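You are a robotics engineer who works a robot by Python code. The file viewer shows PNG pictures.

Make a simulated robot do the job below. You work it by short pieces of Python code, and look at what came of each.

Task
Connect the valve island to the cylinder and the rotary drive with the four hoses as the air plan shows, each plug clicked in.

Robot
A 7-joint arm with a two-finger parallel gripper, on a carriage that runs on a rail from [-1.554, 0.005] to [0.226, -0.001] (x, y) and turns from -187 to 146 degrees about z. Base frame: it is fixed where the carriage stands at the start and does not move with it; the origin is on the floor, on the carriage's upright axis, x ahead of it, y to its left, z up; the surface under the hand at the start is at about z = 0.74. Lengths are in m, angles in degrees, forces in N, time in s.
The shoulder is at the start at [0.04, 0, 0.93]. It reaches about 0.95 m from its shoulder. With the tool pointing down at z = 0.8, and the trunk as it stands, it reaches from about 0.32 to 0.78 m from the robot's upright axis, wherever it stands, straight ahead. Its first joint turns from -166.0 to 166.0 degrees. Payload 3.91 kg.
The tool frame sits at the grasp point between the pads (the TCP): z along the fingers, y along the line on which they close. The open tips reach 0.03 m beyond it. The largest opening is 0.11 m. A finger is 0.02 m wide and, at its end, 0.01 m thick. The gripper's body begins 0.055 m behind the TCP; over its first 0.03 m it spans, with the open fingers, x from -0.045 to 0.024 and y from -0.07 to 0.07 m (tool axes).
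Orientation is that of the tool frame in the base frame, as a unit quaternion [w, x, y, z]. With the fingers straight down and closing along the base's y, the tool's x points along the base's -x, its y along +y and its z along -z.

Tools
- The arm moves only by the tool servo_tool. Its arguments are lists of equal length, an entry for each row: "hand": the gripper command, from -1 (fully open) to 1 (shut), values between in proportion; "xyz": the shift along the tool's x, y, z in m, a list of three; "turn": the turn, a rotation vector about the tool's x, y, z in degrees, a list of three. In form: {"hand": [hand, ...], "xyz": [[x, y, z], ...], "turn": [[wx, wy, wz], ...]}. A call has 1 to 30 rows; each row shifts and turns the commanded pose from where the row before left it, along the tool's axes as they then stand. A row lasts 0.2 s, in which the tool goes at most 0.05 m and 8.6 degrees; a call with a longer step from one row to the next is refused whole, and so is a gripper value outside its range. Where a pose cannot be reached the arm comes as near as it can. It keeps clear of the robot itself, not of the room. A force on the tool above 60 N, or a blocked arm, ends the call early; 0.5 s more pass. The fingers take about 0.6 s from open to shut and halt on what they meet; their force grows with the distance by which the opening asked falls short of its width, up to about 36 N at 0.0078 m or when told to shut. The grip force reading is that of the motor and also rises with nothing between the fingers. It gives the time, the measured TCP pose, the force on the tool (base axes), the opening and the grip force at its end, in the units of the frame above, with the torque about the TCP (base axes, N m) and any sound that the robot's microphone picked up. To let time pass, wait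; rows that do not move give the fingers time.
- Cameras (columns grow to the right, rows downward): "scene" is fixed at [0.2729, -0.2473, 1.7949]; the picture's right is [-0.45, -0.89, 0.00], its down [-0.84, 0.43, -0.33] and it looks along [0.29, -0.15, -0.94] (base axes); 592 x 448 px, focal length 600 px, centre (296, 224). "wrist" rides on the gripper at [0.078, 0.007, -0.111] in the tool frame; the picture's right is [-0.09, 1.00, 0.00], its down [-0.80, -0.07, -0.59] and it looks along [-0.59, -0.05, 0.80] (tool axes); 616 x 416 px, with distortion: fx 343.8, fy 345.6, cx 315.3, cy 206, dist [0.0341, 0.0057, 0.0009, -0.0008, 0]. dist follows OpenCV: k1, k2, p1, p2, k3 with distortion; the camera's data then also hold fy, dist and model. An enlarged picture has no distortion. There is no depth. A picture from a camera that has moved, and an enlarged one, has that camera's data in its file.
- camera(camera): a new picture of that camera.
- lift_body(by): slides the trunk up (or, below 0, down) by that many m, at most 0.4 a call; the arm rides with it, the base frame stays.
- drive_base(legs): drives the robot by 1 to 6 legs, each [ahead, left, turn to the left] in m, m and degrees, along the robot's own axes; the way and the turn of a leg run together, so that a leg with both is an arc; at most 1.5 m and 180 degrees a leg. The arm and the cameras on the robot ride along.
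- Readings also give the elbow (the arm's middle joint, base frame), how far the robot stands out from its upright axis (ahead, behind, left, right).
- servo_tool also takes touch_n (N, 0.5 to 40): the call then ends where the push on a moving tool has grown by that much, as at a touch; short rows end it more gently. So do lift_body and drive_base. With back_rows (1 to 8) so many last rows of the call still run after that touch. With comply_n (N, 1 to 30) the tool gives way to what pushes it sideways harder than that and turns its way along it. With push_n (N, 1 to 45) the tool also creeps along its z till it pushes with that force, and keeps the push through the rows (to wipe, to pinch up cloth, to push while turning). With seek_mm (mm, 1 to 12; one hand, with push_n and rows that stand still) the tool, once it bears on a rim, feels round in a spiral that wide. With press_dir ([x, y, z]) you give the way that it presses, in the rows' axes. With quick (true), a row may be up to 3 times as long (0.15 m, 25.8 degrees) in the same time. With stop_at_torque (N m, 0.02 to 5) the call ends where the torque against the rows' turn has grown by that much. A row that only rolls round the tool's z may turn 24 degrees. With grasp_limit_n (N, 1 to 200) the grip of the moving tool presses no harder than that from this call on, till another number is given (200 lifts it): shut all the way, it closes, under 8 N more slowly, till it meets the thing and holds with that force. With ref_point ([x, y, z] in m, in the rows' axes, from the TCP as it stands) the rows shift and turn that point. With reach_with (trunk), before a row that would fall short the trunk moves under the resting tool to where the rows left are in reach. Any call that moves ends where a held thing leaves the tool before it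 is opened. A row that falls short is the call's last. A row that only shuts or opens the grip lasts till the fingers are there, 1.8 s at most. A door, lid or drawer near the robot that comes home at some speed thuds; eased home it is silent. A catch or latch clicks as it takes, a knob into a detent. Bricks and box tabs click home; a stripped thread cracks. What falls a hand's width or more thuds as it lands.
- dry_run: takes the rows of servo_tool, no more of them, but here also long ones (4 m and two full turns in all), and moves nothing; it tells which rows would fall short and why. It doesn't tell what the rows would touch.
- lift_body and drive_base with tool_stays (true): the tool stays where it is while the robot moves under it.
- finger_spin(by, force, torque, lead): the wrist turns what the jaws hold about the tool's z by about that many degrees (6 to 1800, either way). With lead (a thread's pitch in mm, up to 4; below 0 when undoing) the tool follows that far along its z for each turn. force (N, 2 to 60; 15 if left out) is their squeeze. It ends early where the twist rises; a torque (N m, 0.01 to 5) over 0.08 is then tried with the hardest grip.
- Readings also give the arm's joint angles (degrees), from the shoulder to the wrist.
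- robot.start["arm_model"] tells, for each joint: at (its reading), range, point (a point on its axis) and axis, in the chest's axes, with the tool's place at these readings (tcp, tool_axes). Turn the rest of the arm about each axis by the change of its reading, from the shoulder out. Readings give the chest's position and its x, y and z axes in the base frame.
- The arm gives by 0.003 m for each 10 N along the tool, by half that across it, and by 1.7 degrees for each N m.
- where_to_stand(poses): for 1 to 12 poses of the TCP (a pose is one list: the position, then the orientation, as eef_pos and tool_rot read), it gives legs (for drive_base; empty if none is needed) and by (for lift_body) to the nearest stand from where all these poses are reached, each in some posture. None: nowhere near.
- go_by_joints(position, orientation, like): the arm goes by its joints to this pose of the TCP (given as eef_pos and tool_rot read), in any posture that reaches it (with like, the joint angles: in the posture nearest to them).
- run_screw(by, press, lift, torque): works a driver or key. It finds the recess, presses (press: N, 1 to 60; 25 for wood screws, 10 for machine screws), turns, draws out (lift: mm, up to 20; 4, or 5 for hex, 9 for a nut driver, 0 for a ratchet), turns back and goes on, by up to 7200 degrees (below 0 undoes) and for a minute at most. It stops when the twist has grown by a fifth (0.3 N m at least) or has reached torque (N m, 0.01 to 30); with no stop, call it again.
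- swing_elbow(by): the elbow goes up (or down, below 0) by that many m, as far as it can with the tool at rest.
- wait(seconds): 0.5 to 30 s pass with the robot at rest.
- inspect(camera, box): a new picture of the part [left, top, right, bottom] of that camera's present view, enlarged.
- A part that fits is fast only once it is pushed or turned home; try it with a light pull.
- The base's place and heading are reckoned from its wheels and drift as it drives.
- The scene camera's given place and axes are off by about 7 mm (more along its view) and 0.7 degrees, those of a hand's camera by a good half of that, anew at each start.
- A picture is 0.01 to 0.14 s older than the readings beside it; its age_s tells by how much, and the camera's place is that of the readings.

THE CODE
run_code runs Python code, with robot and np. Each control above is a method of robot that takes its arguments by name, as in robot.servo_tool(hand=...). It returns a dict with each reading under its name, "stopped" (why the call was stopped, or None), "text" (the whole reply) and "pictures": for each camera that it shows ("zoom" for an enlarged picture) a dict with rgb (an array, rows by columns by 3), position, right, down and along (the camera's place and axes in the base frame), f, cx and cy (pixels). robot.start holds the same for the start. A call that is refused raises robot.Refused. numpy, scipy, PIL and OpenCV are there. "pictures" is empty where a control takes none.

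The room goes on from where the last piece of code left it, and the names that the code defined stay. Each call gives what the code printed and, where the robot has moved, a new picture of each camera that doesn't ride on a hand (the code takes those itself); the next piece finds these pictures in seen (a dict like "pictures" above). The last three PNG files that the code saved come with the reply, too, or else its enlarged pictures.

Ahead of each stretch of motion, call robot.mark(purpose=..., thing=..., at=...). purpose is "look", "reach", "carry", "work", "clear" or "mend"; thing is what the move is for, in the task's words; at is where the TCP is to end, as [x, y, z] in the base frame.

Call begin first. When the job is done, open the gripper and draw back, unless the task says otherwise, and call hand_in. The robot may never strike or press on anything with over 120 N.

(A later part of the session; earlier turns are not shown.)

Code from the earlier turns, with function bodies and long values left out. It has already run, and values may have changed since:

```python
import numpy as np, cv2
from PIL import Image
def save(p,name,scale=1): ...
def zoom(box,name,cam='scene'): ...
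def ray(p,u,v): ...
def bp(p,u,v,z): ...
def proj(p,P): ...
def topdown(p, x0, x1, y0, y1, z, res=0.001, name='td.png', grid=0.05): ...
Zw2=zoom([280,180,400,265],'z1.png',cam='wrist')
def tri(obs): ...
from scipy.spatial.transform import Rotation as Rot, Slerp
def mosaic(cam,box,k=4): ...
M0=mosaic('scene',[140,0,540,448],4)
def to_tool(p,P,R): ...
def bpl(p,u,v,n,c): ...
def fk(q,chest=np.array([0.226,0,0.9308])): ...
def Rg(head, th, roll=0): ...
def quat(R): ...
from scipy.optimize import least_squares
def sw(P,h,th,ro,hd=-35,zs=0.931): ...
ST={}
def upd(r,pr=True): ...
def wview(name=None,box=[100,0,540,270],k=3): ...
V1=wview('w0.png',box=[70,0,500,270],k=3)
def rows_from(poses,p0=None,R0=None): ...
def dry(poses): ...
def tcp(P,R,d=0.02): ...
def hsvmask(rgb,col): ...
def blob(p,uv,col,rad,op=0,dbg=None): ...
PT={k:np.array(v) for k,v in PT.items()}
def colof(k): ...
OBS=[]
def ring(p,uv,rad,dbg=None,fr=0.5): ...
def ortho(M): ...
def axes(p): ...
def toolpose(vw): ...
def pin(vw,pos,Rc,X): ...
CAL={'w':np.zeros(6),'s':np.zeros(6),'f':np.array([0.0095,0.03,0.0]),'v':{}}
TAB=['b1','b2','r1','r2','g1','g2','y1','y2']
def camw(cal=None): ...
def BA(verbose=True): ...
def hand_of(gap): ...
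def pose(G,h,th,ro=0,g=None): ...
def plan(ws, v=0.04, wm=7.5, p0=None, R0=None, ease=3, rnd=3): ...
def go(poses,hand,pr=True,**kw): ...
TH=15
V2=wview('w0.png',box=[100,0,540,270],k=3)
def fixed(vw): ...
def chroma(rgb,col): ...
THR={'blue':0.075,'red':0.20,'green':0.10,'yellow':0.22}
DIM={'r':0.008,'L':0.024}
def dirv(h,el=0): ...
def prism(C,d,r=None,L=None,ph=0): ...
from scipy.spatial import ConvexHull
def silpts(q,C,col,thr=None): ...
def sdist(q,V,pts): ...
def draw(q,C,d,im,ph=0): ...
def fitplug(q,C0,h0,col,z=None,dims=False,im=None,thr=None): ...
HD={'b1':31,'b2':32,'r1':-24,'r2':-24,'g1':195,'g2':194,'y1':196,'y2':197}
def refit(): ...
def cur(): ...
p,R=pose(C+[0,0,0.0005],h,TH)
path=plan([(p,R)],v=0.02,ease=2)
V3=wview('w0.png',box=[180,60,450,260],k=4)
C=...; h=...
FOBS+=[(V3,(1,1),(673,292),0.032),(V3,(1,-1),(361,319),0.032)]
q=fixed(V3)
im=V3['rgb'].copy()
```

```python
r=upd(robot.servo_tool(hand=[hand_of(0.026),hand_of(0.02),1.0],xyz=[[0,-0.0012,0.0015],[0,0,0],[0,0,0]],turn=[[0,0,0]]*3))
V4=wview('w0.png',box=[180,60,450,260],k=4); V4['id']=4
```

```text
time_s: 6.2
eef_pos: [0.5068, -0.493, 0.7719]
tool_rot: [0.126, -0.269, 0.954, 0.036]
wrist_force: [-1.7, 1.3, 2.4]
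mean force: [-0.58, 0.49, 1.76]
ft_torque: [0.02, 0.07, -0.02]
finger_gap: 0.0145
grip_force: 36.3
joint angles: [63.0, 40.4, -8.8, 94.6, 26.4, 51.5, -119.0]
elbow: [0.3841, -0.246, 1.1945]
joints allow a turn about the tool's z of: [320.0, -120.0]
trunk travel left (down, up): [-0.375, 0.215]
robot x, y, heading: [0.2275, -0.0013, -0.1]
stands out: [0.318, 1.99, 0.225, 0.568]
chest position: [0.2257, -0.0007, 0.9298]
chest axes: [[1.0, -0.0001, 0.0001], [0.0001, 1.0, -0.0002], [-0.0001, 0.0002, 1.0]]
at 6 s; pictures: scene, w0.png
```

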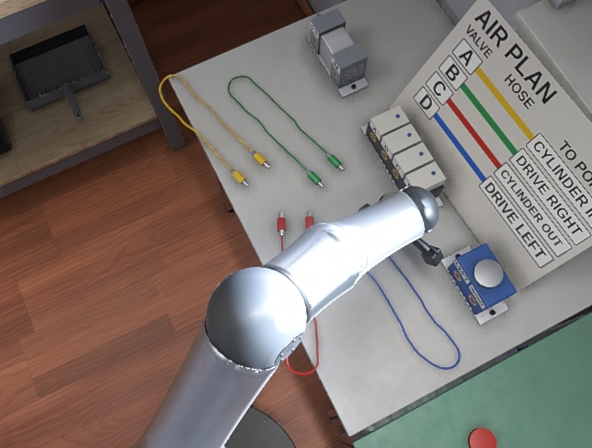

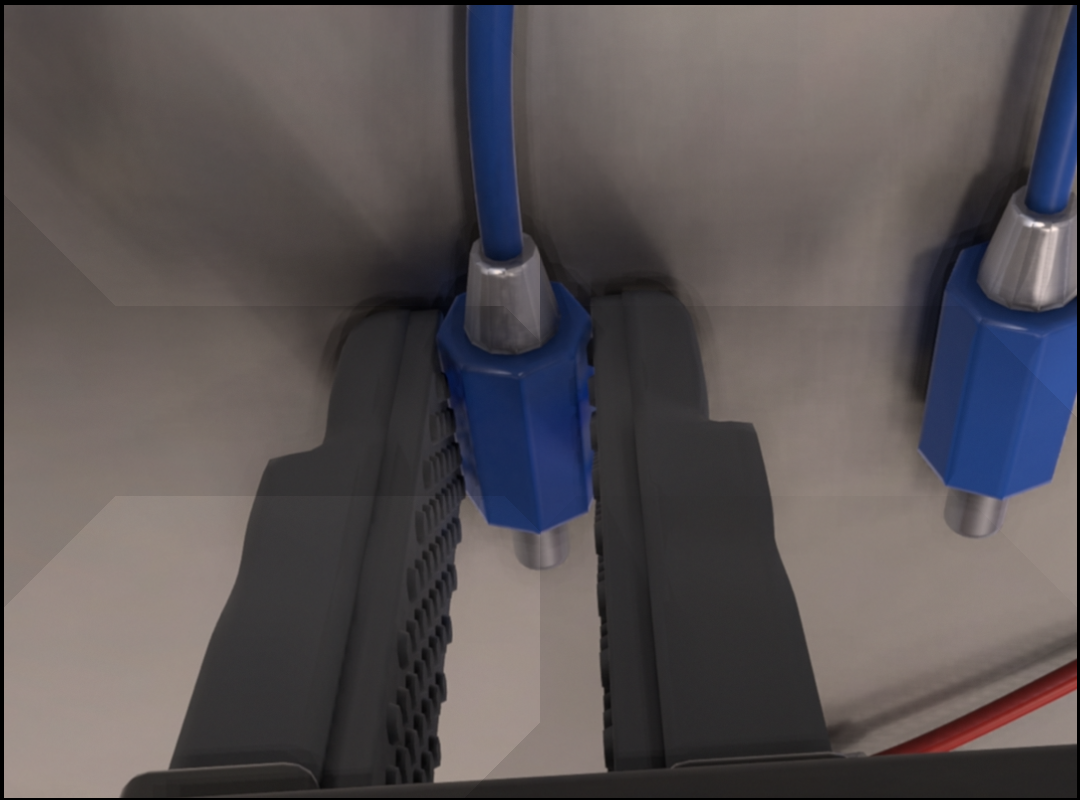

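```python
def toolview(vw):
    cp,cR=camw(); q={k:vw[k] for k in ('rgb','f','cx','cy')}
    q.update(position=cp,right=cR[:,0],down=cR[:,1],along=cR[:,2]); return q
q=fixed(V4); ST['p'],ST['R']=q['TP'],q['TR']
C,h,_,e=fitplug(q,PT['b1'],31,'blue'); g=q['TR'].T@(C-q['TP']); print(C,h,g)
G=np.array([g[0],0,g[2]])
PIN=0.0245
def pre(port,s): return PT[port]+np.array([0,PIN+s,0])
F=pre('LEFT',0.012)
ws=[pose(C+[0,0,0.045],25,TH,g=G),pose([0.43,-0.51,0.81],-35,TH,g=G),pose(F+[0,0.03,0.005],-90,TH,g=G),pose(F,-90,TH,g=G)]
path=plan(ws,v=0.03,wm=8); print(len(path),dry(path))
robot.mark(purpose='carry',thing='blue hose plug to drive port LEFT',at=[float(a) for a in ws[-1][0]])
go(path,1.0)
V5=wview('w0.png',box=[180,60,450,260],k=4); V5['id']=5
save(robot.camera(camera='wrist')['pictures']['wrist'],'w1.png')
```

```text
[ 0.51319948 -0.48972017  0.74684716] 31.399678028262496 [-0.001215   -0.00028473  0.02562921]
19 every row is in reach
time_s: 10.4
eef_pos: [0.3712, -0.5536, 0.8008]
tool_rot: [0.091, 0.7, 0.702, -0.093]
wrist_force: [-0.2, 0.1, -0.1]
ft_torque: [0.03, 0.04, 0.01]
finger_gap: 0.0146
grip_force: 36.4
joint angles: [46.4, 39.4, -42.8, 104.3, 41.2, 35.7, -20.9]
elbow: [0.4269, -0.2073, 1.2045]
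joints allow a turn about the tool's z of: [210.0, -230.0]
trunk travel left (down, up): [-0.375, 0.215]
robot x, y, heading: [0.2275, -0.0013, -0.1]
stands out: [0.275, 1.99, 0.225, 0.58]
chest position: [0.2258, -0.0009, 0.9297]
chest axes: [[1.0, 0.0, 0.0], [0.0, 1.0, 0.0001], [0.0, -0.0001, 1.0]]
rows 19 miss mm [ 2.3 -0.7 -1.7] deg [0.05 0.18 0.14] stopped None
at 10 s; pictures: scene, w0.png, w1.png
```

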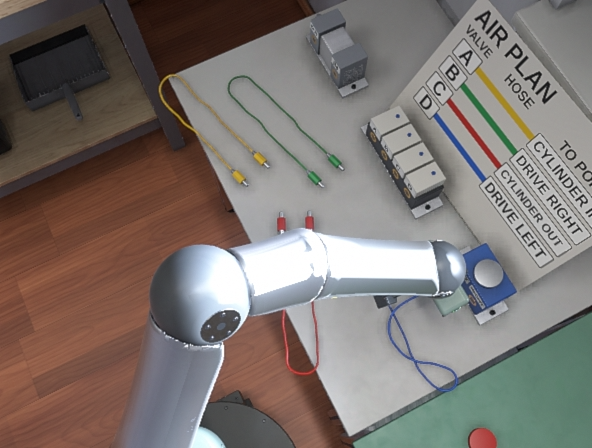

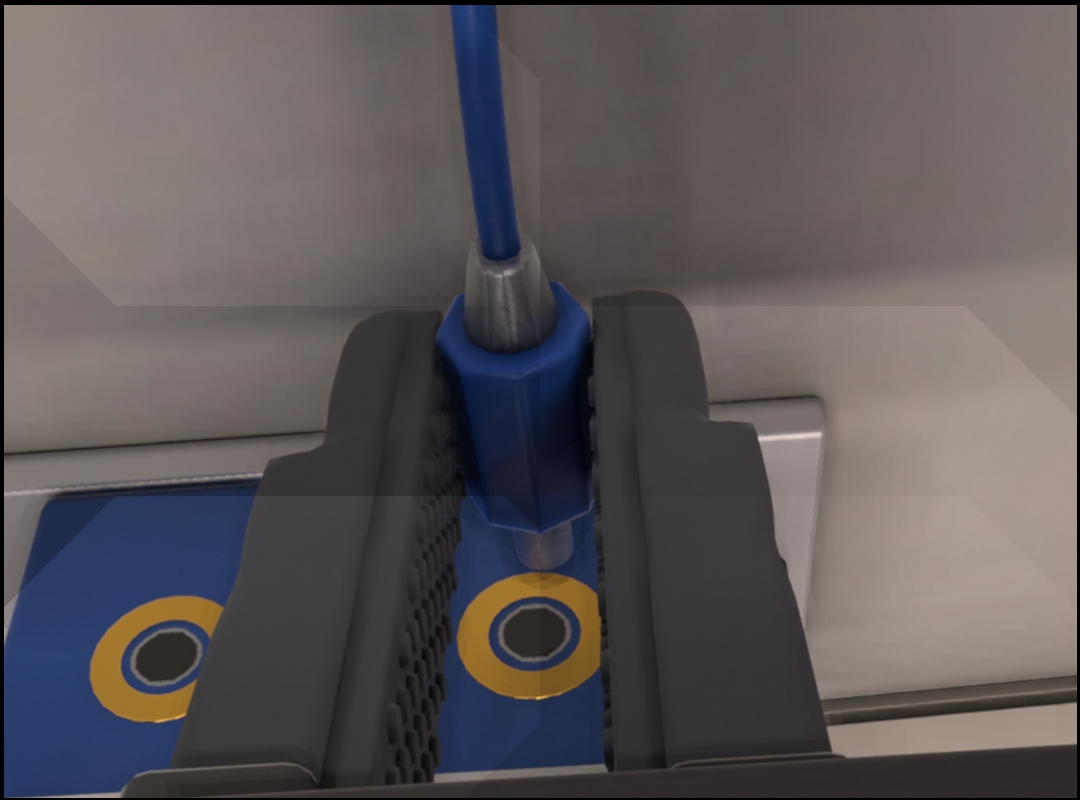

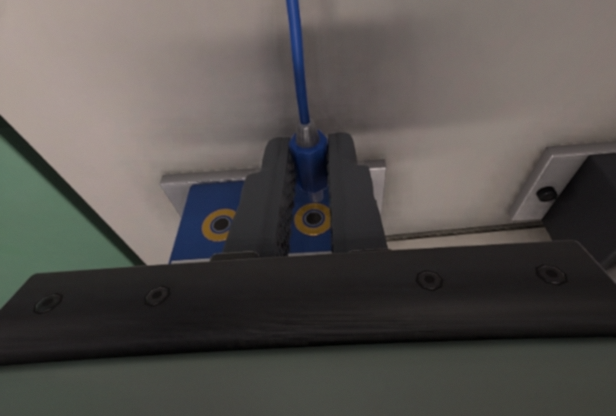

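```python
RING={'ro':0.0098,'ri':0.0053}
def ringpts(q,C):
    uv=proj(q,C)[0]; sc=q['f']/np.linalg.norm(C-q['position']); rad=int(0.016*sc)
    u,v=int(uv[0]),int(uv[1]); l,t=max(0,u-rad),max(0,v-rad); sub=q['rgb'][t:v+rad,l:u+rad].astype(np.float32)
    y=cv2.GaussianBlur((sub[...,0]+sub[...,1]*0.5-1.5*sub[...,2]),(0,0),0.8)
    hi=np.percentile(y,93); m=(y>0.45*hi).astype(np.uint8); m=cv2.morphologyEx(m,cv2.MORPH_OPEN,np.ones((3,3),np.uint8))
    cs,_=cv2.findContours(m,cv2.RETR_LIST,cv2.CHAIN_APPROX_NONE)
    pts=np.vstack([c[:,0] for c in cs if len(c)>25]).astype(float)
    ok=(pts[:,0]>0)&(pts[:,1]>0)&(pts[:,0]<sub.shape[1]-1)&(pts[:,1]<sub.shape[0]-1)
    return pts[ok]+[l,t]
def onplane(q,pts,y):
    D=np.array(q['along'])+((pts[:,0]-q['cx'])/q['f'])[:,None]*q['right']+((pts[:,1]-q['cy'])/q['f'])[:,None]*q['down']
    return q['position']+D*((y-q['position'][1])/D[:,1])[:,None]
def fitring(q,C0,im=None):
    pts=ringpts(q,C0); X=onplane(q,pts,C0[1])[:,[0,2]]
    def f(x):
        r=np.linalg.norm(X-x[:2],axis=1); return np.where(r>(x[2]+x[3])/2,r-x[2],r-x[3])
    best=None
    for dx in (-0.003,0,0.003):
      for dz in (-0.003,0,0.003):
        s=least_squares(lambda x:f(np.r_[x,RING['ro'],RING['ri']]),[C0[0]+dx,C0[2]+dz],loss='cauchy',f_scale=0.0004,x_scale=0.001)
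        if best is None or s.cost<best.cost: best=s
    s=least_squares(f,np.r_[best.x,RING['ro'],RING['ri']],loss='cauchy',f_scale=0.00012,x_scale=0.001); x=s.x
    C=np.array([x[0],C0[1],x[1]])
    if im is not None:
        t=np.linspace(0,2*np.pi,60)
        for r in x[2:]:
            uv=proj(q,C+r*np.c_[np.cos(t),0*t,np.sin(t)]); cv2.polylines(im,[np.round(uv*16).astype(np.int32)],True,(255,0,255),1,cv2.LINE_AA,4)
        uv=proj(q,C)[0]; cv2.circle(im,(int(round(uv[0])),int(round(uv[1]))),1,(0,255,255),-1)
    return C,x[2:],float(np.mean(np.abs(s.fun)<0.0002))
q=fixed(V5); im=V5['rgb'].copy()
for k in ('LEFT','RIGHT'):
    C,rr,inl=fitring(q,PT[k],im); print(k,C.round(4),rr.round(5),inl); OBS.append((V5,k,proj(q,C)[0]))
BA()
q=fixed(V5)
for k in ('LEFT','RIGHT'): print(fitring(q,PT[k]))
Image.fromarray(im[200:760,50:750]).resize((1400,1120)).save('z0.png')
```

```text
LEFT [ 0.3684 -0.5972  0.7789] [0.00987 0.00606] 0.8918495297805643
RIGHT [ 0.3203 -0.5971  0.7789] [0.00985 0.00611] 0.8752399232245681
cost 7.0 n 159
wrist [-5.85  2.26  4.89] [-0.   -0.38 -0.11] sd [0.43 0.36 1.09] [0.11 0.12 0.11]
scene [0.54 4.68 2.52] [-0.72 -0.34  0.3 ]
finger [0.0092 0.0298 0.0008] plug z, port y, port z [ 0.7474 -0.5977  0.7797] [0.0012 0.001  0.002 ]
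A [ 0.6681 -0.598   0.7796] [1.5 0.9 1.9]
B [ 0.6257 -0.5978  0.7799] [1.3 0.8 1.9]
C [ 0.5838 -0.5977  0.7797] [1.2 0.8 2. ]
D [ 0.5416 -0.5975  0.7799] [1.1 0.8 2.1]
IN [ 0.8209 -0.5981  0.7803] [2.7 1.5 3.9]
LEFT [ 0.3685 -0.5972  0.779 ] [0.4 0.7 1.1]
OUT [ 0.9089 -0.5983  0.7805] [3.3 1.6 3.9]
RIGHT [ 0.3203 -0.5971  0.779 ] [0.5 0.7 1.1]
b1 [ 0.5132 -0.4898  0.7475] [0.7 0.5 1.2]
b2 [ 0.4869 -0.4463  0.7474] [0.6 0.6 1.2]
g1 [ 0.6559 -0.4679  0.7474] [1.1 0.8 1.2]
g2 [ 0.6692 -0.5185  0.7474] [1.2 0.8 1.2]
r1 [ 0.6019 -0.3711  0.7474] [1.  0.9 1.2]
r2 [ 0.5798 -0.4183  0.7474] [0.9 0.8 1.2]
y1 [ 0.7231 -0.3419  0.7474] [1.4 1.1 1.2]
y2 [ 0.7385 -0.3939  0.7474] [1.4 1.1 1.2]
big residuals []
view offsets {0: array([-0. , -0.8,  0.2]), 1: array([-0.1, -0. , -0.1]), 2: array([ 0.1, -0.1,  0. ]), 3: array([-0.1,  0.2,  0. ]), 5: array([ 0.1,  0. , -0. ])}
(array([ 0.36843022, -0.59723271,  0.77894212]), array([0.00988813, 0.00607287]), 0.8918495297805643)
(array([ 0.32033319, -0.59710017,  0.77899068]), array([0.00986039, 0.00611457]), 0.8694817658349329)
at 10 s; pictures: z0.png
```

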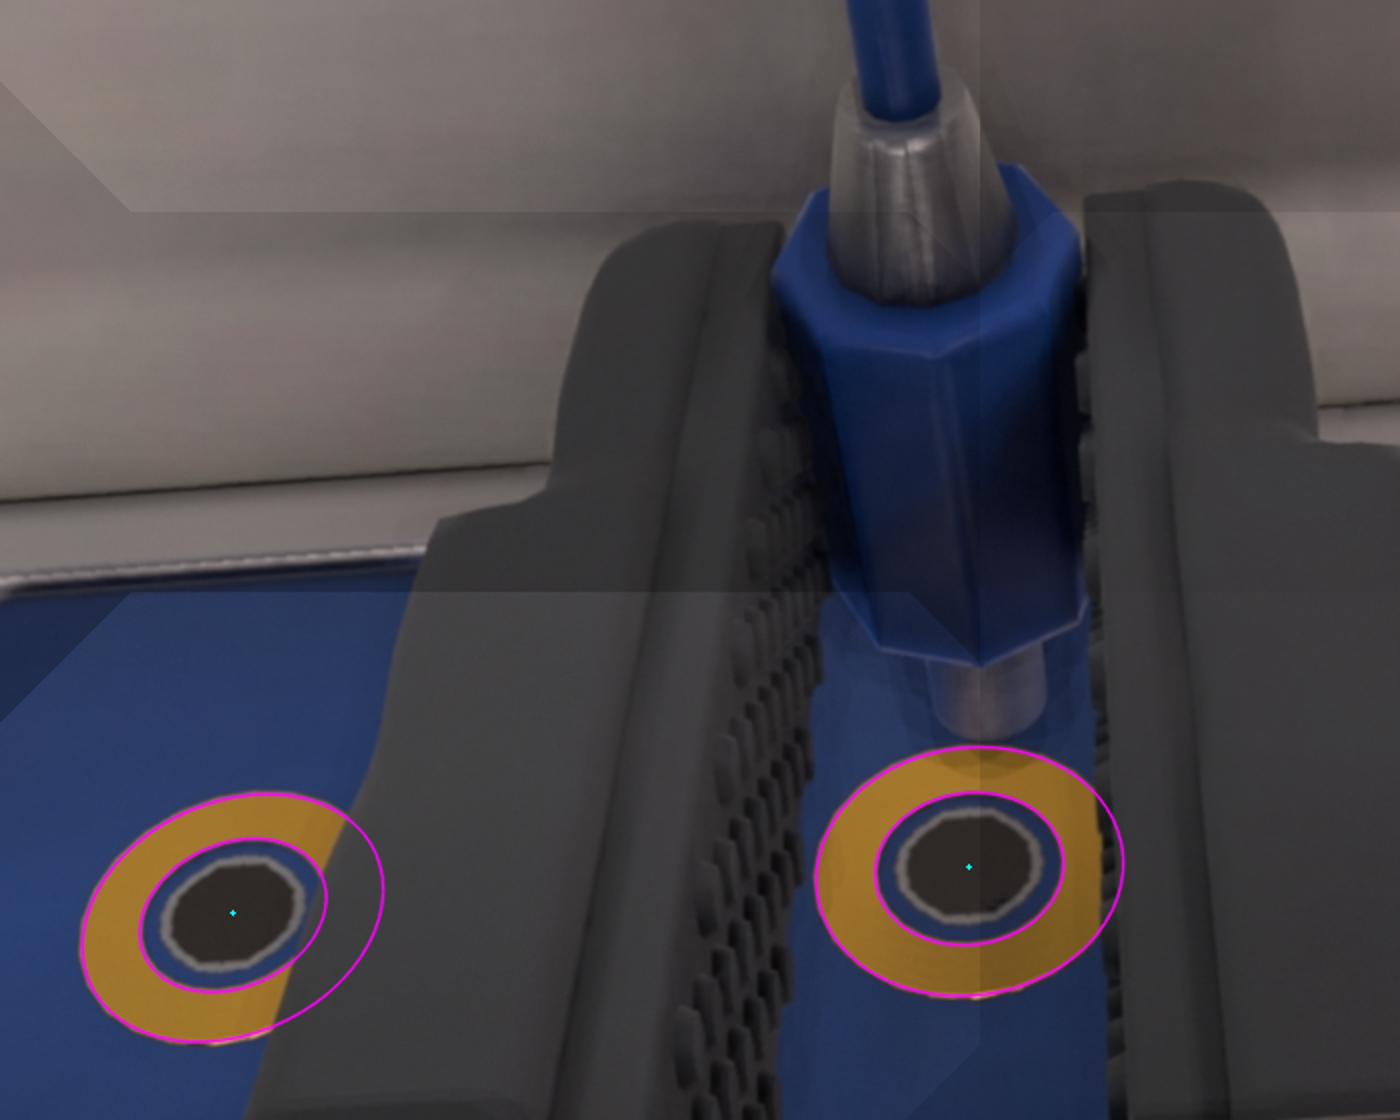

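```python
RING.update(ro=0.00988,ri=0.00608)
q=fixed(V5); im=V5['rgb'].copy()
Cw=q['TP']+q['TR']@(q['TR'].T@(PT['b1']-fixed(V4)['TP'])*0+G)
pk={(0,2):(540.5,532.5),(0,3):(490,523.5),(0,1):(590,511),(1,4):(436,336),(1,7):(559,282.5),(1,5):(455,297.5),(1,2):(517.5,376)}
V=prism(Cw,dirv(-90)); print(np.round(proj(q,V),0).tolist())
def f(x):
    V=prism(x[:3],dirv(x[3]*1000,x[4]*1000),ph=x[5]*1000); return np.concatenate([proj(q,V[e*8+i])[0]-np.array(uv) for (e,i),uv in pk.items()])
s=least_squares(f,np.r_[Cw,-0.09,0,0],x_scale=0.001); print(s.x.round(4),s.fun.round(1)); print('assumed',Cw.round(4),'fit in tool',(q['TR'].T@(s.x[:3]-q['TP'])).round(4))
draw(q,Cw,dirv(-90),im)
for L in (0.022,0.024,0.026):
    t=np.linspace(0,2*np.pi,40); uv=proj(q,Cw+[0,-L,0]+0.003*np.c_[np.cos(t),0*t,np.sin(t)]); cv2.polylines(im,[np.round(uv*16).astype(np.int32)],True,(0,255,0),1,cv2.LINE_AA,4)
Image.fromarray(im[200:760,250:750]).resize((1000,1120)).save('z0.png')
qm=fixed(M0)
for nm,uv,k in [('r1 tip',(565,846.5),'r1'),('r2 tip',(677,843),'r2')]:
    print(nm,np.linalg.norm(bp(qm,*uv,CAL['g'][0])-PT[k]))
```

```text
[[604.0, 477.0], [585.0, 515.0], [535.0, 534.0], [485.0, 522.0], [466.0, 486.0], [486.0, 450.0], [534.0, 432.0], [582.0, 443.0], [592.0, 323.0], [571.0, 362.0], [515.0, 383.0], [458.0, 371.0], [437.0, 335.0], [461.0, 297.0], [514.0, 279.0], [568.0, 289.0]]
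[ 0.3707 -0.5606  0.7755 -0.0891  0.0018 -0.0045] [ 0.9 -0.3 -0.2  0.3 -0.7 -0.8 -1.5 -0.6  1.8  0.9 -0.6  0.8  0.3 -0.3]
assumed [ 0.3708 -0.5608  0.7757] fit in tool [-0.001  -0.0001  0.0258]
r1 tip 0.024988853269604625
r2 tip 0.024798798088389737
at 10 s; pictures: z0.png
```

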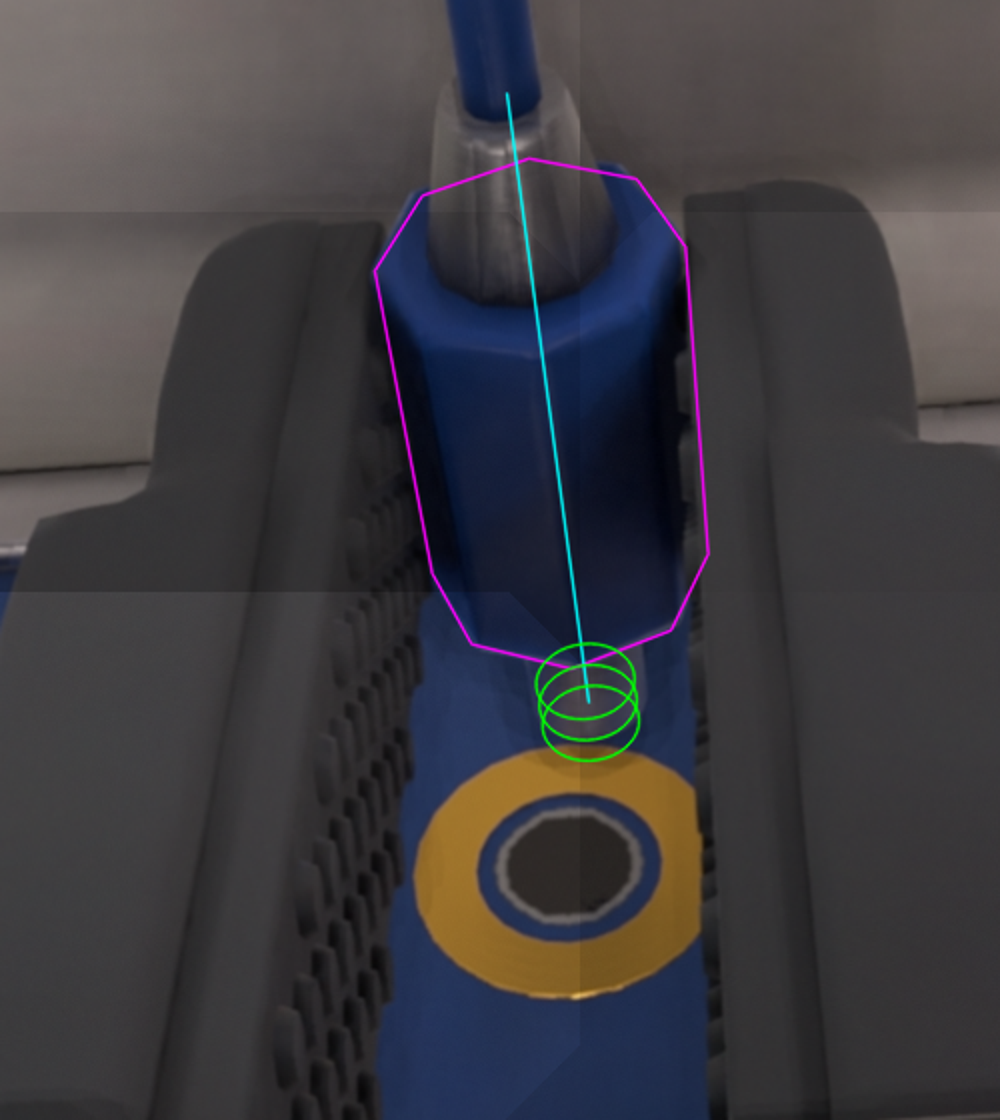

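```python
PIN=0.0248
def inline(q,Cw,dw,port,depths,roll=0):
    # tool poses that put the held plug (centre Cw, axis dw) on the port's axis, pin tip at these depths
    ax=np.cross(dw,[0,-1,0]); dR=Rot.from_rotvec(ax).as_matrix(); R=dR@q['TR']; g=q['TR'].T@(Cw-q['TP'])
    return [(PT[port]+np.array([0,PIN-d,0])-R@g,R) for d in depths],g
ST['p'],ST['R']=q['TP'],q['TR']
ps,G=inline(q,s.x[:3],dirv(-89.1,0.8),'LEFT',[-0.008,-0.004,0,0.004,0.008,0.011,0.0135,0.015])
robot.mark(purpose='work',thing='blue hose plug into drive port LEFT',at=[float(a) for a in ps[-2][0]])
r=go(ps,1.0,touch_n=6)
def depth(port): 
    P,R=cur(); c=P+R@G; return (np.array([c[0]-PT[port][0],PT[port][1]-(c[1]-PIN),c[2]-PT[port][2]])*1000).round(1)
print('dx, depth, dz',depth('LEFT'))
V6=wview('w0.png',box=[230,100,410,260],k=4); V6['id']=6
```

```text
time_s: 12.1
eef_pos: [0.3684, -0.5669, 0.8051]
tool_rot: [0.084, 0.707, 0.697, -0.087]
wrist_force: [-0.6, 1.6, -1.2]
ft_torque: [0.04, 0.03, -0.03]
finger_gap: 0.0146
grip_force: 36.4
joint angles: [46.7, 41.7, -44.5, 100.4, 41.2, 39.7, -19.3]
elbow: [0.4331, -0.2199, 1.1951]
joints allow a turn about the tool's z of: [210.0, -230.0]
trunk travel left (down, up): [-0.375, 0.215]
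robot x, y, heading: [0.2275, -0.0013, -0.1]
stands out: [0.282, 1.99, 0.225, 0.596]
chest position: [0.2258, -0.0008, 0.9298]
chest axes: [[1.0, 0.0, 0.0], [0.0, 1.0, 0.0], [0.0, 0.0, 1.0]]
stopped in row 6: the force on the tool changed by as much as was asked; the commanded pose now lies on the row's line, as far along as the tool got
rows 8 miss mm [-0.3 13.2  1.4] deg [ 0.26  0.09 -0.1 ] stopped stopped in row 6: the force on the tool changed by as much as was asked; the commanded pose now lies on the row's line, as far along as the tool got
dx, depth, dz [-0.2  1.3  1.4]
at 12 s; pictures: scene, w0.png
```

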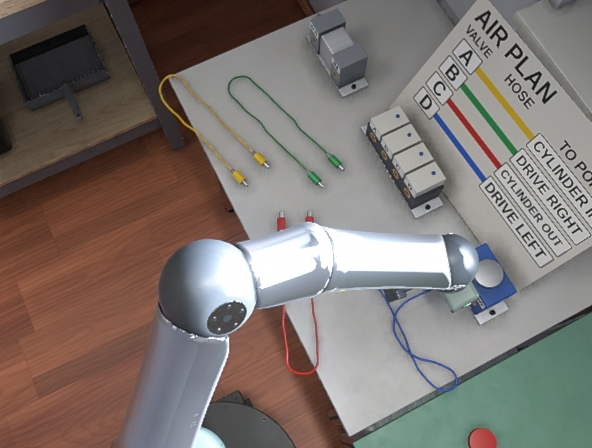

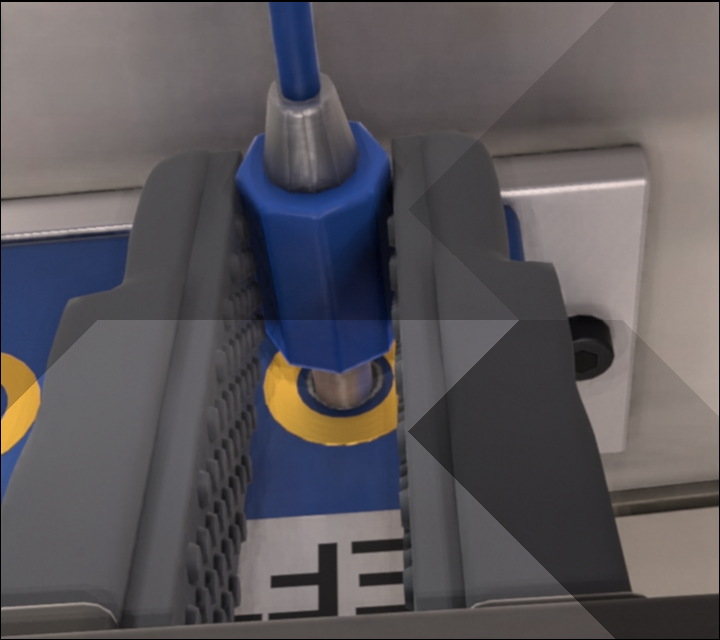

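```python
def fitring3(q,C0,im=None):
    # centre in 3-D, the depth from the ring's known size
    C,rr,inl=fitring(q,C0,im); k=(RING['ro']+RING['ri'])/(rr[0]+rr[1])
    return C,q['position']+(C-q['position'])*k,rr,inl
q=fixed(V6); im=V6['rgb'].copy(); C,C3,rr,inl=fitring3(q,PT['LEFT'],im); print(C.round(4),C3.round(4),rr,inl)
Cw=q['TP']+q['TR']@G; print('plug',Cw.round(4),'tip',(Cw+[0,-PIN,0]).round(4))
draw(q,Cw,dirv(-90),im)
t=np.linspace(0,2*np.pi,40); uv=proj(q,Cw+[0,-0.0233,0]+0.0035*np.c_[np.cos(t),0*t,np.sin(t)]); cv2.polylines(im,[np.round(uv*16).astype(np.int32)],True,(0,255,0),1,cv2.LINE_AA,4)
Image.fromarray(im[60:480,180:480]).resize((750,1050)).save('z0.png')
```

```text
[ 0.3682 -0.5972  0.7789] [ 0.3683 -0.5964  0.7796] [0.01005103 0.00600998] 0.7627494456762749
plug [ 0.3683 -0.5738  0.7803] tip [ 0.3683 -0.5986  0.7803]
at 12 s; pictures: z0.png
```

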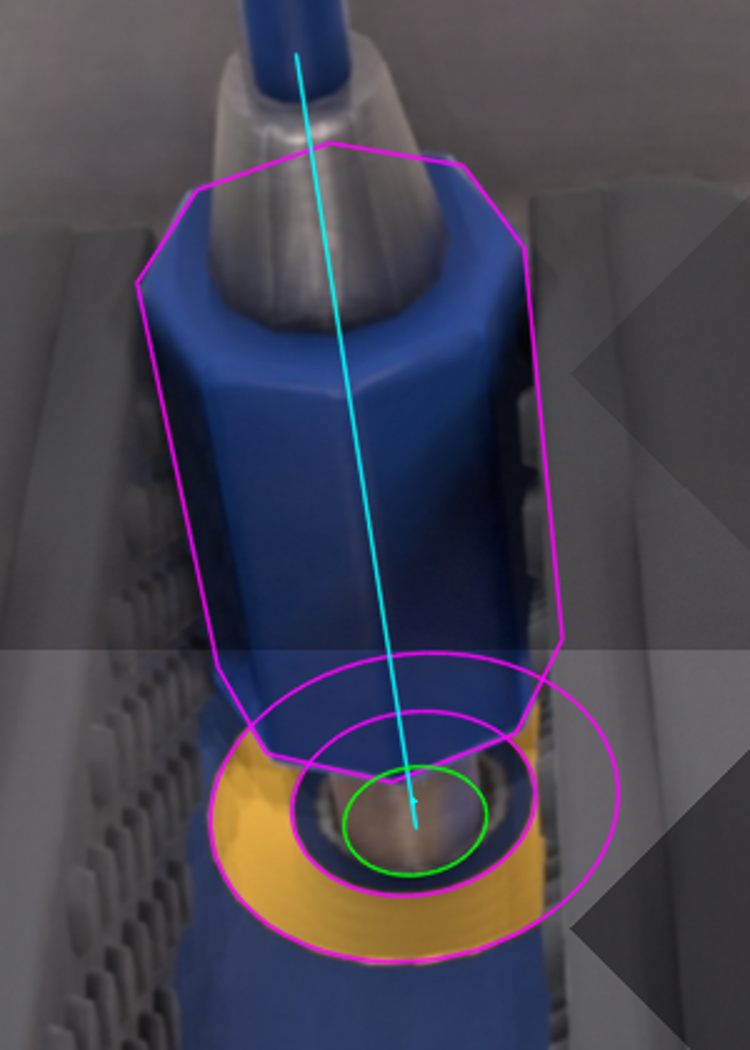

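```python
def rel(steps,hand=1.0,**kw):
    R=ST['R']; xyz=[[float(a) for a in R.T@np.array(s_,float)] for s_ in steps]
    hs=[float(hand)]*len(xyz) if np.isscalar(hand) else [float(a) for a in hand]
    r=robot.servo_tool(hand=hs,xyz=xyz,turn=[[0,0,0]]*len(xyz),**kw); upd(r,False); short(r); return r
def short(r):
    print(' | '.join(l for l in r['text'].split('\n') if not l.startswith(('elbow','trunk','robot x','stands','chest','joints allow','tool_rot'))))
r=rel([[0,0,-0.0014]]+[[0,-0.002,0]]*7,touch_n=15)
print('dx, depth, dz',depth('LEFT'))
Z=zoom([255,110,375,250],'z0.png',cam='wrist')
```

```text
time_s: 14.0 | eef_pos: [0.367, -0.5766, 0.8038] | wrist_force: [-1.8, 10.0, 0.9] | ft_torque: [0.18, 0.03, -0.06] | finger_gap: 0.0145 | grip_force: 35.6 | joint angles: [47.9, 43.1, -44.0, 97.9, 41.2, 41.0, -19.0] | heard: snap
dx, depth, dz [-1.6 11.5 -0.2]
at 14 s; pictures: scene, z0.png
```

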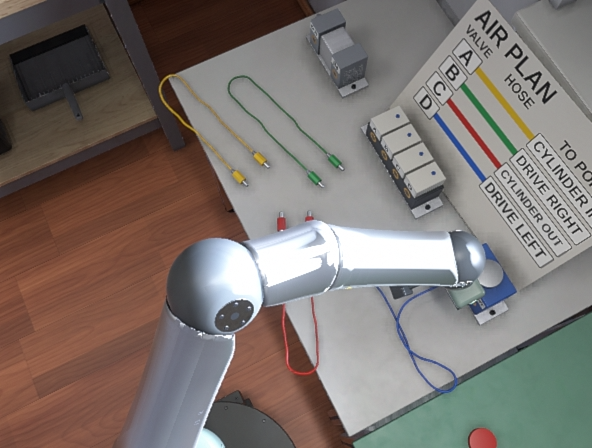

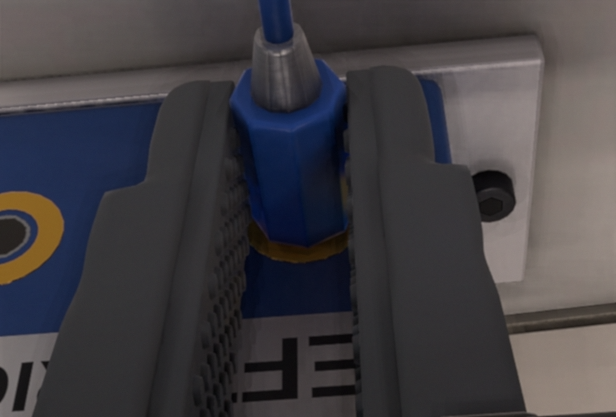

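```python
r=rel([[0,0.001,0]]*3+[[0,0,0]]*2)
print('dx, depth, dz',depth('LEFT'))
```

```text
time_s: 15.0 | eef_pos: [0.367, -0.5766, 0.8037] | wrist_force: [0.6, 2.6, -2.0] | mean force: [0.44, 2.02, -2.0] | ft_torque: [0.09, 0.05, -0.02] | finger_gap: 0.0145 | grip_force: 35.3 | joint angles: [47.8, 42.8, -43.9, 98.2, 41.3, 40.4, -19.1]
dx, depth, dz [-1.5 12.  -0.3]
at 15 s; pictures: scene
```

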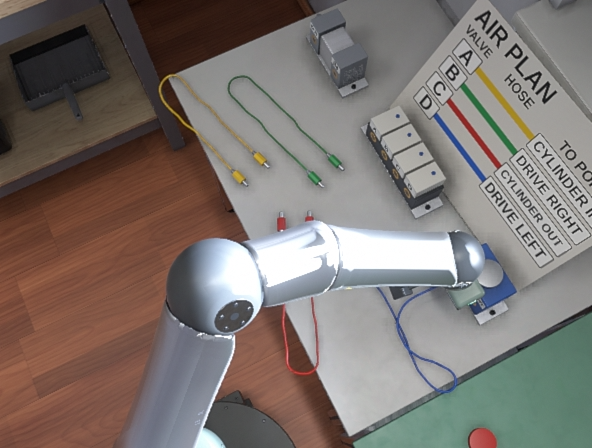

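```python
r=rel([[0,0.00125,0]]*2+[[0,0,0]]*2)
print('dx, depth, dz',depth('LEFT'))
Z=zoom([255,110,375,250],'z0.png',cam='wrist')
```

```text
time_s: 15.9 | eef_pos: [0.367, -0.5764, 0.8035] | wrist_force: [-0.9, -6.1, -4.0] | mean force: [-0.05, -5.22, -4.03] | ft_torque: [-0.06, -0.01, -0.02] | finger_gap: 0.0145 | grip_force: 36.1 | joint angles: [47.7, 42.6, -43.9, 98.7, 41.5, 39.6, -19.3]
dx, depth, dz [-0.8 11.7 -0.2]
at 16 s; pictures: scene, z0.png
```

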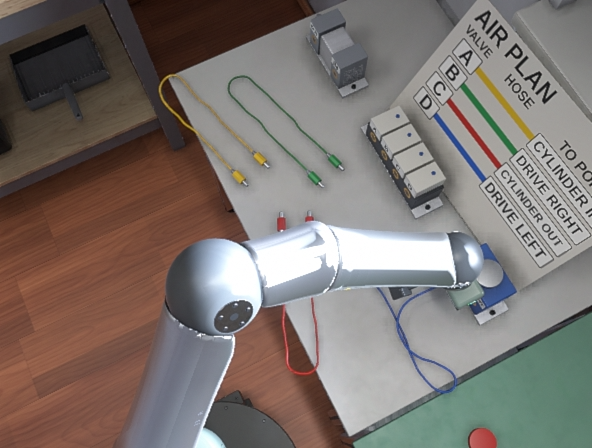

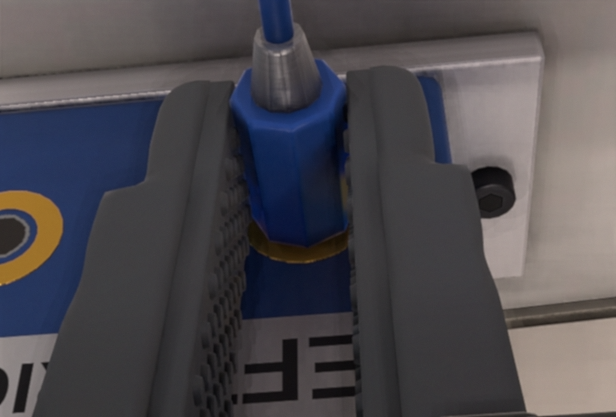

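```python
def hover(C,h,th,ro=0,d=0.05):
    p,R=pose(C,h,th,ro); return (p-d*R[:,2],R)
def release_to(ws,gap=0.034,up=0.05,g0=0.026,**kw):
    ST['p'],ST['R']=cur()
    p,R=ST['p'],ST['R']
    p1=p+np.array([0,-0.0012,0])
    path=plan([(p1-up*R[:,2],R)]+ws,p0=p1,R0=R,**kw)
    path=[(p1,R),(p1,R)]+path
    print(dry(path))
    n=len(path); return path,[hand_of(g0)]*4+list(np.linspace(hand_of(g0),hand_of(gap),n-4))
hv=hover(PT['b2'],31,TH)
path,hs=release_to([pose([0.43,-0.50,0.85],-30,TH),hv],wm=8.3)
robot.mark(purpose='clear',thing='blue hose plug in drive port LEFT',at=[float(a) for a in path[5][0]])
robot.mark(purpose='reach',thing='second blue hose plug',at=[float(a) for a in pose(PT['b2'],31,TH)[0]])
go(path,hs,pr=False); short(ST['r'])
V7=wview('w0.png',box=[100,0,540,270],k=3); V7['id']=7
```

```text
every row is in reach
rows 20 miss mm [-0.3  1.6  0.3] deg [ 0.26  0.06 -0.2 ] stopped None
time_s: 20.6 | eef_pos: [0.4697, -0.4548, 0.8212] | wrist_force: [0.6, 0.3, -1.2] | ft_torque: [0.03, 0.0, 0.0] | finger_gap: 0.0335 | grip_force: 0.1 | joint angles: [61.1, 30.4, -13.7, 104.0, 27.0, 53.6, -121.7]
at 21 s; pictures: scene, w0.png
```

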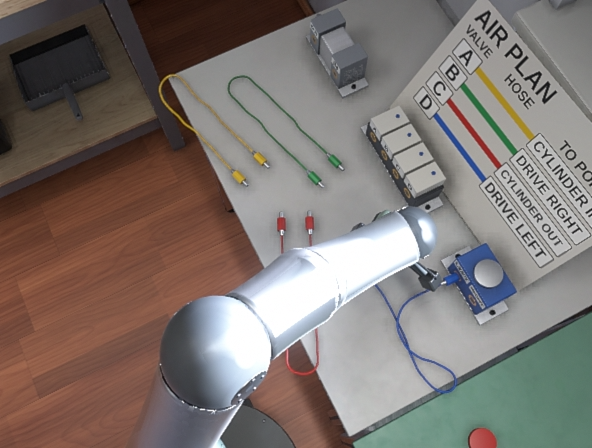

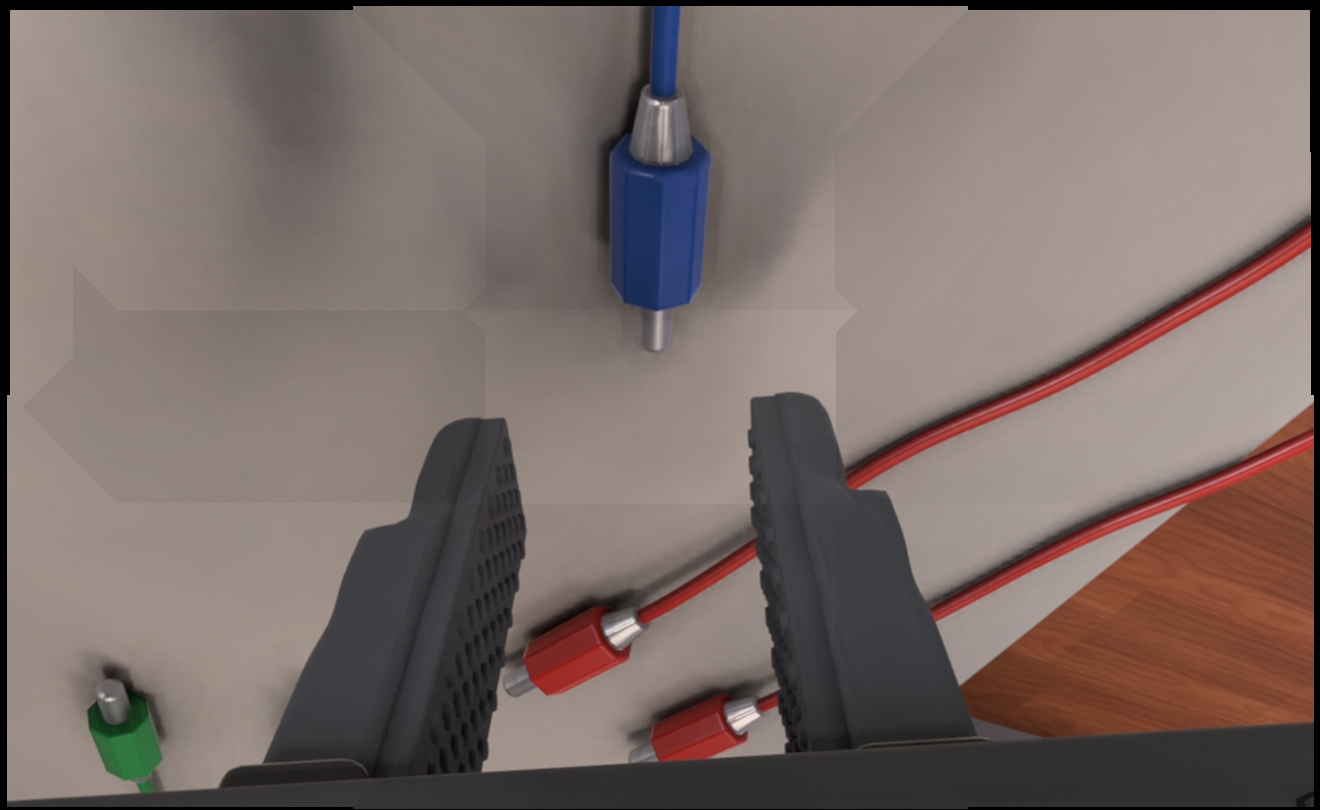

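```python
q=fixed(V7); im=V7['rgb'].copy()
C,h,_,e=fitplug(q,bp(q,660,220,CAL['g'][0]),27,'blue',im=im); print(C.round(4),h,e)
Cb=C;hb=h
for k in ('r2','g1'):
    C2,h2,_,e=fitplug(q,PT[k],HD[k],colof(k),im=im); print(k,C2.round(4),PT[k].round(4),h2,e)
Image.fromarray(im).save('z0.png')
```

```text
[ 0.4629 -0.4519  0.7474] 24.507877236704157 0.9084237025496447
r2 [ 0.5777 -0.4184  0.7474] [ 0.5798 -0.4183  0.7474] -24.6570607618543 1.0965823052812727
Traceback (most recent call last):
  File "code30", line 6, in <module>
    C2,h2,_,e=fitplug(q,PT[k],HD[k],colof(k),im=im); print(k,C2.round(4),PT[k].round(4),h2,e)
              ~~~~~~~^^^^^^^^^^^^^^^^^^^^^^^^^^^^^^
  File "code17", line 41, in fitplug
    pts=silpts(q,np.array(C0),col,thr); c=bp(q,*pts.mean(0),z)
  File "code17", line 29, in silpts
    i=1+np.argmin(np.linalg.norm(cen[1:]+[l,t]-uv,axis=1))
        ~~~~~~~~~^^^^^^^^^^^^^^^^^^^^^^^^^^^^^^^^^^^^^^^^^
ValueError: attempt to get argmin of an empty sequence
at 21 s; pictures: none, as the robot has not moved
```

```python
for k in ('r2','g2'):
    C2,h2,_,e=fitplug(q,PT[k],HD[k],colof(k)); print(k,C2.round(4),PT[k].round(4),h2,e); OBS.append((V7,k,proj(q,C2)[0]))
BA(False); print(CAL['g'],CAL['w'][:3],CAL['v'][7][:3])
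q=fixed(V7); C,h,_,e=fitplug(q,Cb,hb,'blue'); print(C,h)
def grasp(q,C,h,th,ro=0,dz=0.0,gap=0.030,via=[]):
    ST['p'],ST['R']=q['TP'],q['TR']
    p,R=pose(C+[0,0,dz],h,th,ro)
    print('lowest corner over table mm',round(1000*(min((p+R@[0.0095,sy*0.02,0.03])[2] for sy in (1,-1))-(C[2]-0.008)),1))
    path=plan(via+[(p-0.02*R[:,2],R),(p,R)],v=0.02,ease=2)
    n=len(path); path+=[(p,R)]*2
    r=go(path,[hand_of(gap)]*n+[hand_of(0.021),1.0],pr=False); short(r); return r
grasp(q,C,h,TH)
V8=wview('w0.png',box=[230,100,410,260],k=4); V8['id']=8
```

```text
r2 [ 0.5777 -0.4184  0.7474] [ 0.5798 -0.4183  0.7474] -24.6570607618543 1.0965823052812727
g2 [ 0.667  -0.5184  0.7474] [ 0.6692 -0.5185  0.7474] 192.60210992408696 2.0354410816574227
[ 0.74691156 -0.59761012  0.77935233] [-0.00587249  0.0022302   0.00484509] [ 3.73677301e-04 -5.21190123e-05  3.56510693e-04]
[ 0.46376716 -0.4517529   0.74691156] 24.565728753788534
lowest corner over table mm 1.7
rows 6 miss mm [ 0.2 -0.4 -0.6] deg [0.01 0.07 0.01] stopped None
time_s: 22.4 | eef_pos: [0.4578, -0.455, 0.7714] | wrist_force: [0.6, -0.4, -0.4] | mean force: [-0.71, 0.25, 0.17] | ft_torque: [0.02, -0.04, 0.01] | finger_gap: 0.0144 | grip_force: 36.3 | joint angles: [63.1, 34.2, -12.8, 107.5, 31.4, 45.8, -122.1]
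at 22 s; pictures: scene, w0.png
```

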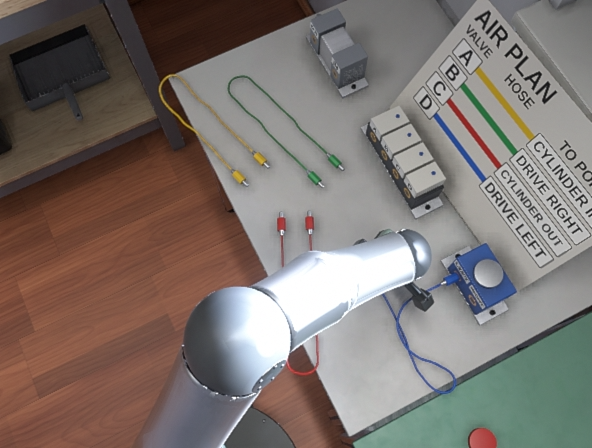

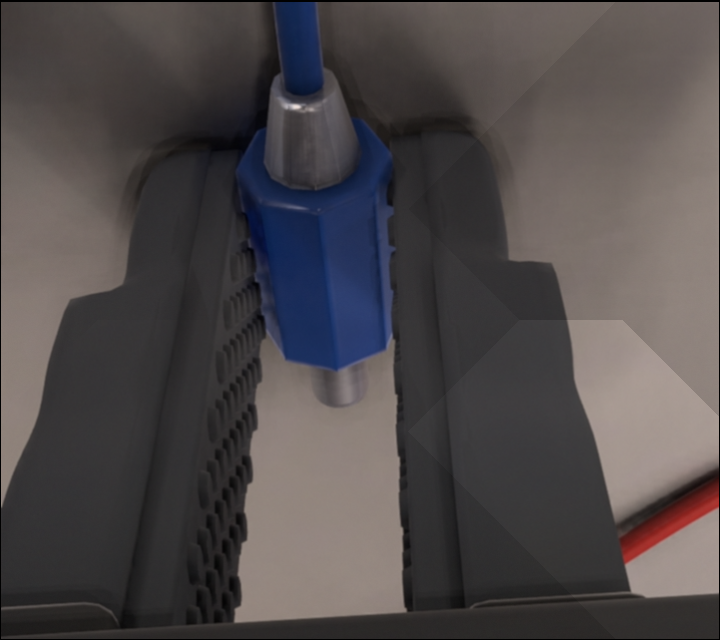

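```python
q=fixed(V8); ST['p'],ST['R']=q['TP'],q['TR']; im=V8['rgb'].copy()
C,h,_,e=fitplug(q,C,h,'blue',im=im); g=q['TR'].T@(C-q['TP']); print(C,h,g,e)
Image.fromarray(im).save('z0.png')
G=np.array([g[0],0,g[2]])
F=pre('D',0.010)
ws=[pose(C+[0.005,0,0.045],18,TH,g=G),pose([0.52,-0.48,0.805],-40,TH,g=G),pose(F+[0,0.03,0.003],-90,TH,g=G),pose(F,-90,TH,g=G)]
path=plan(ws,v=0.03,wm=8); path+=[path[-1]]; print(len(path),dry(path))
robot.mark(purpose='carry',thing='blue hose plug to valve port D',at=[float(a) for a in ws[-1][0]])
short(go(path,1.0,pr=False))
V9=wview('w0.png',box=[180,60,450,260],k=4); V9['id']=9
```

```text
[ 0.46437805 -0.45248743  0.74691156] 24.699214835848036 [-0.00089079 -0.00031953  0.0257154 ] 4.332491697099573
19 every row is in reach
rows 19 miss mm [ 1.2  0.9 -0.1] deg [ 0.05 -0.14  0.18] stopped None
time_s: 26.5 | eef_pos: [0.5429, -0.5542, 0.804] | wrist_force: [0.0, -0.1, -0.4] | ft_torque: [0.01, -0.02, 0.01] | finger_gap: 0.0144 | grip_force: 36.1 | joint angles: [30.5, 48.6, -47.1, 90.0, 39.6, 44.3, 0.9]
at 26 s; pictures: scene, z0.png, w0.png
```

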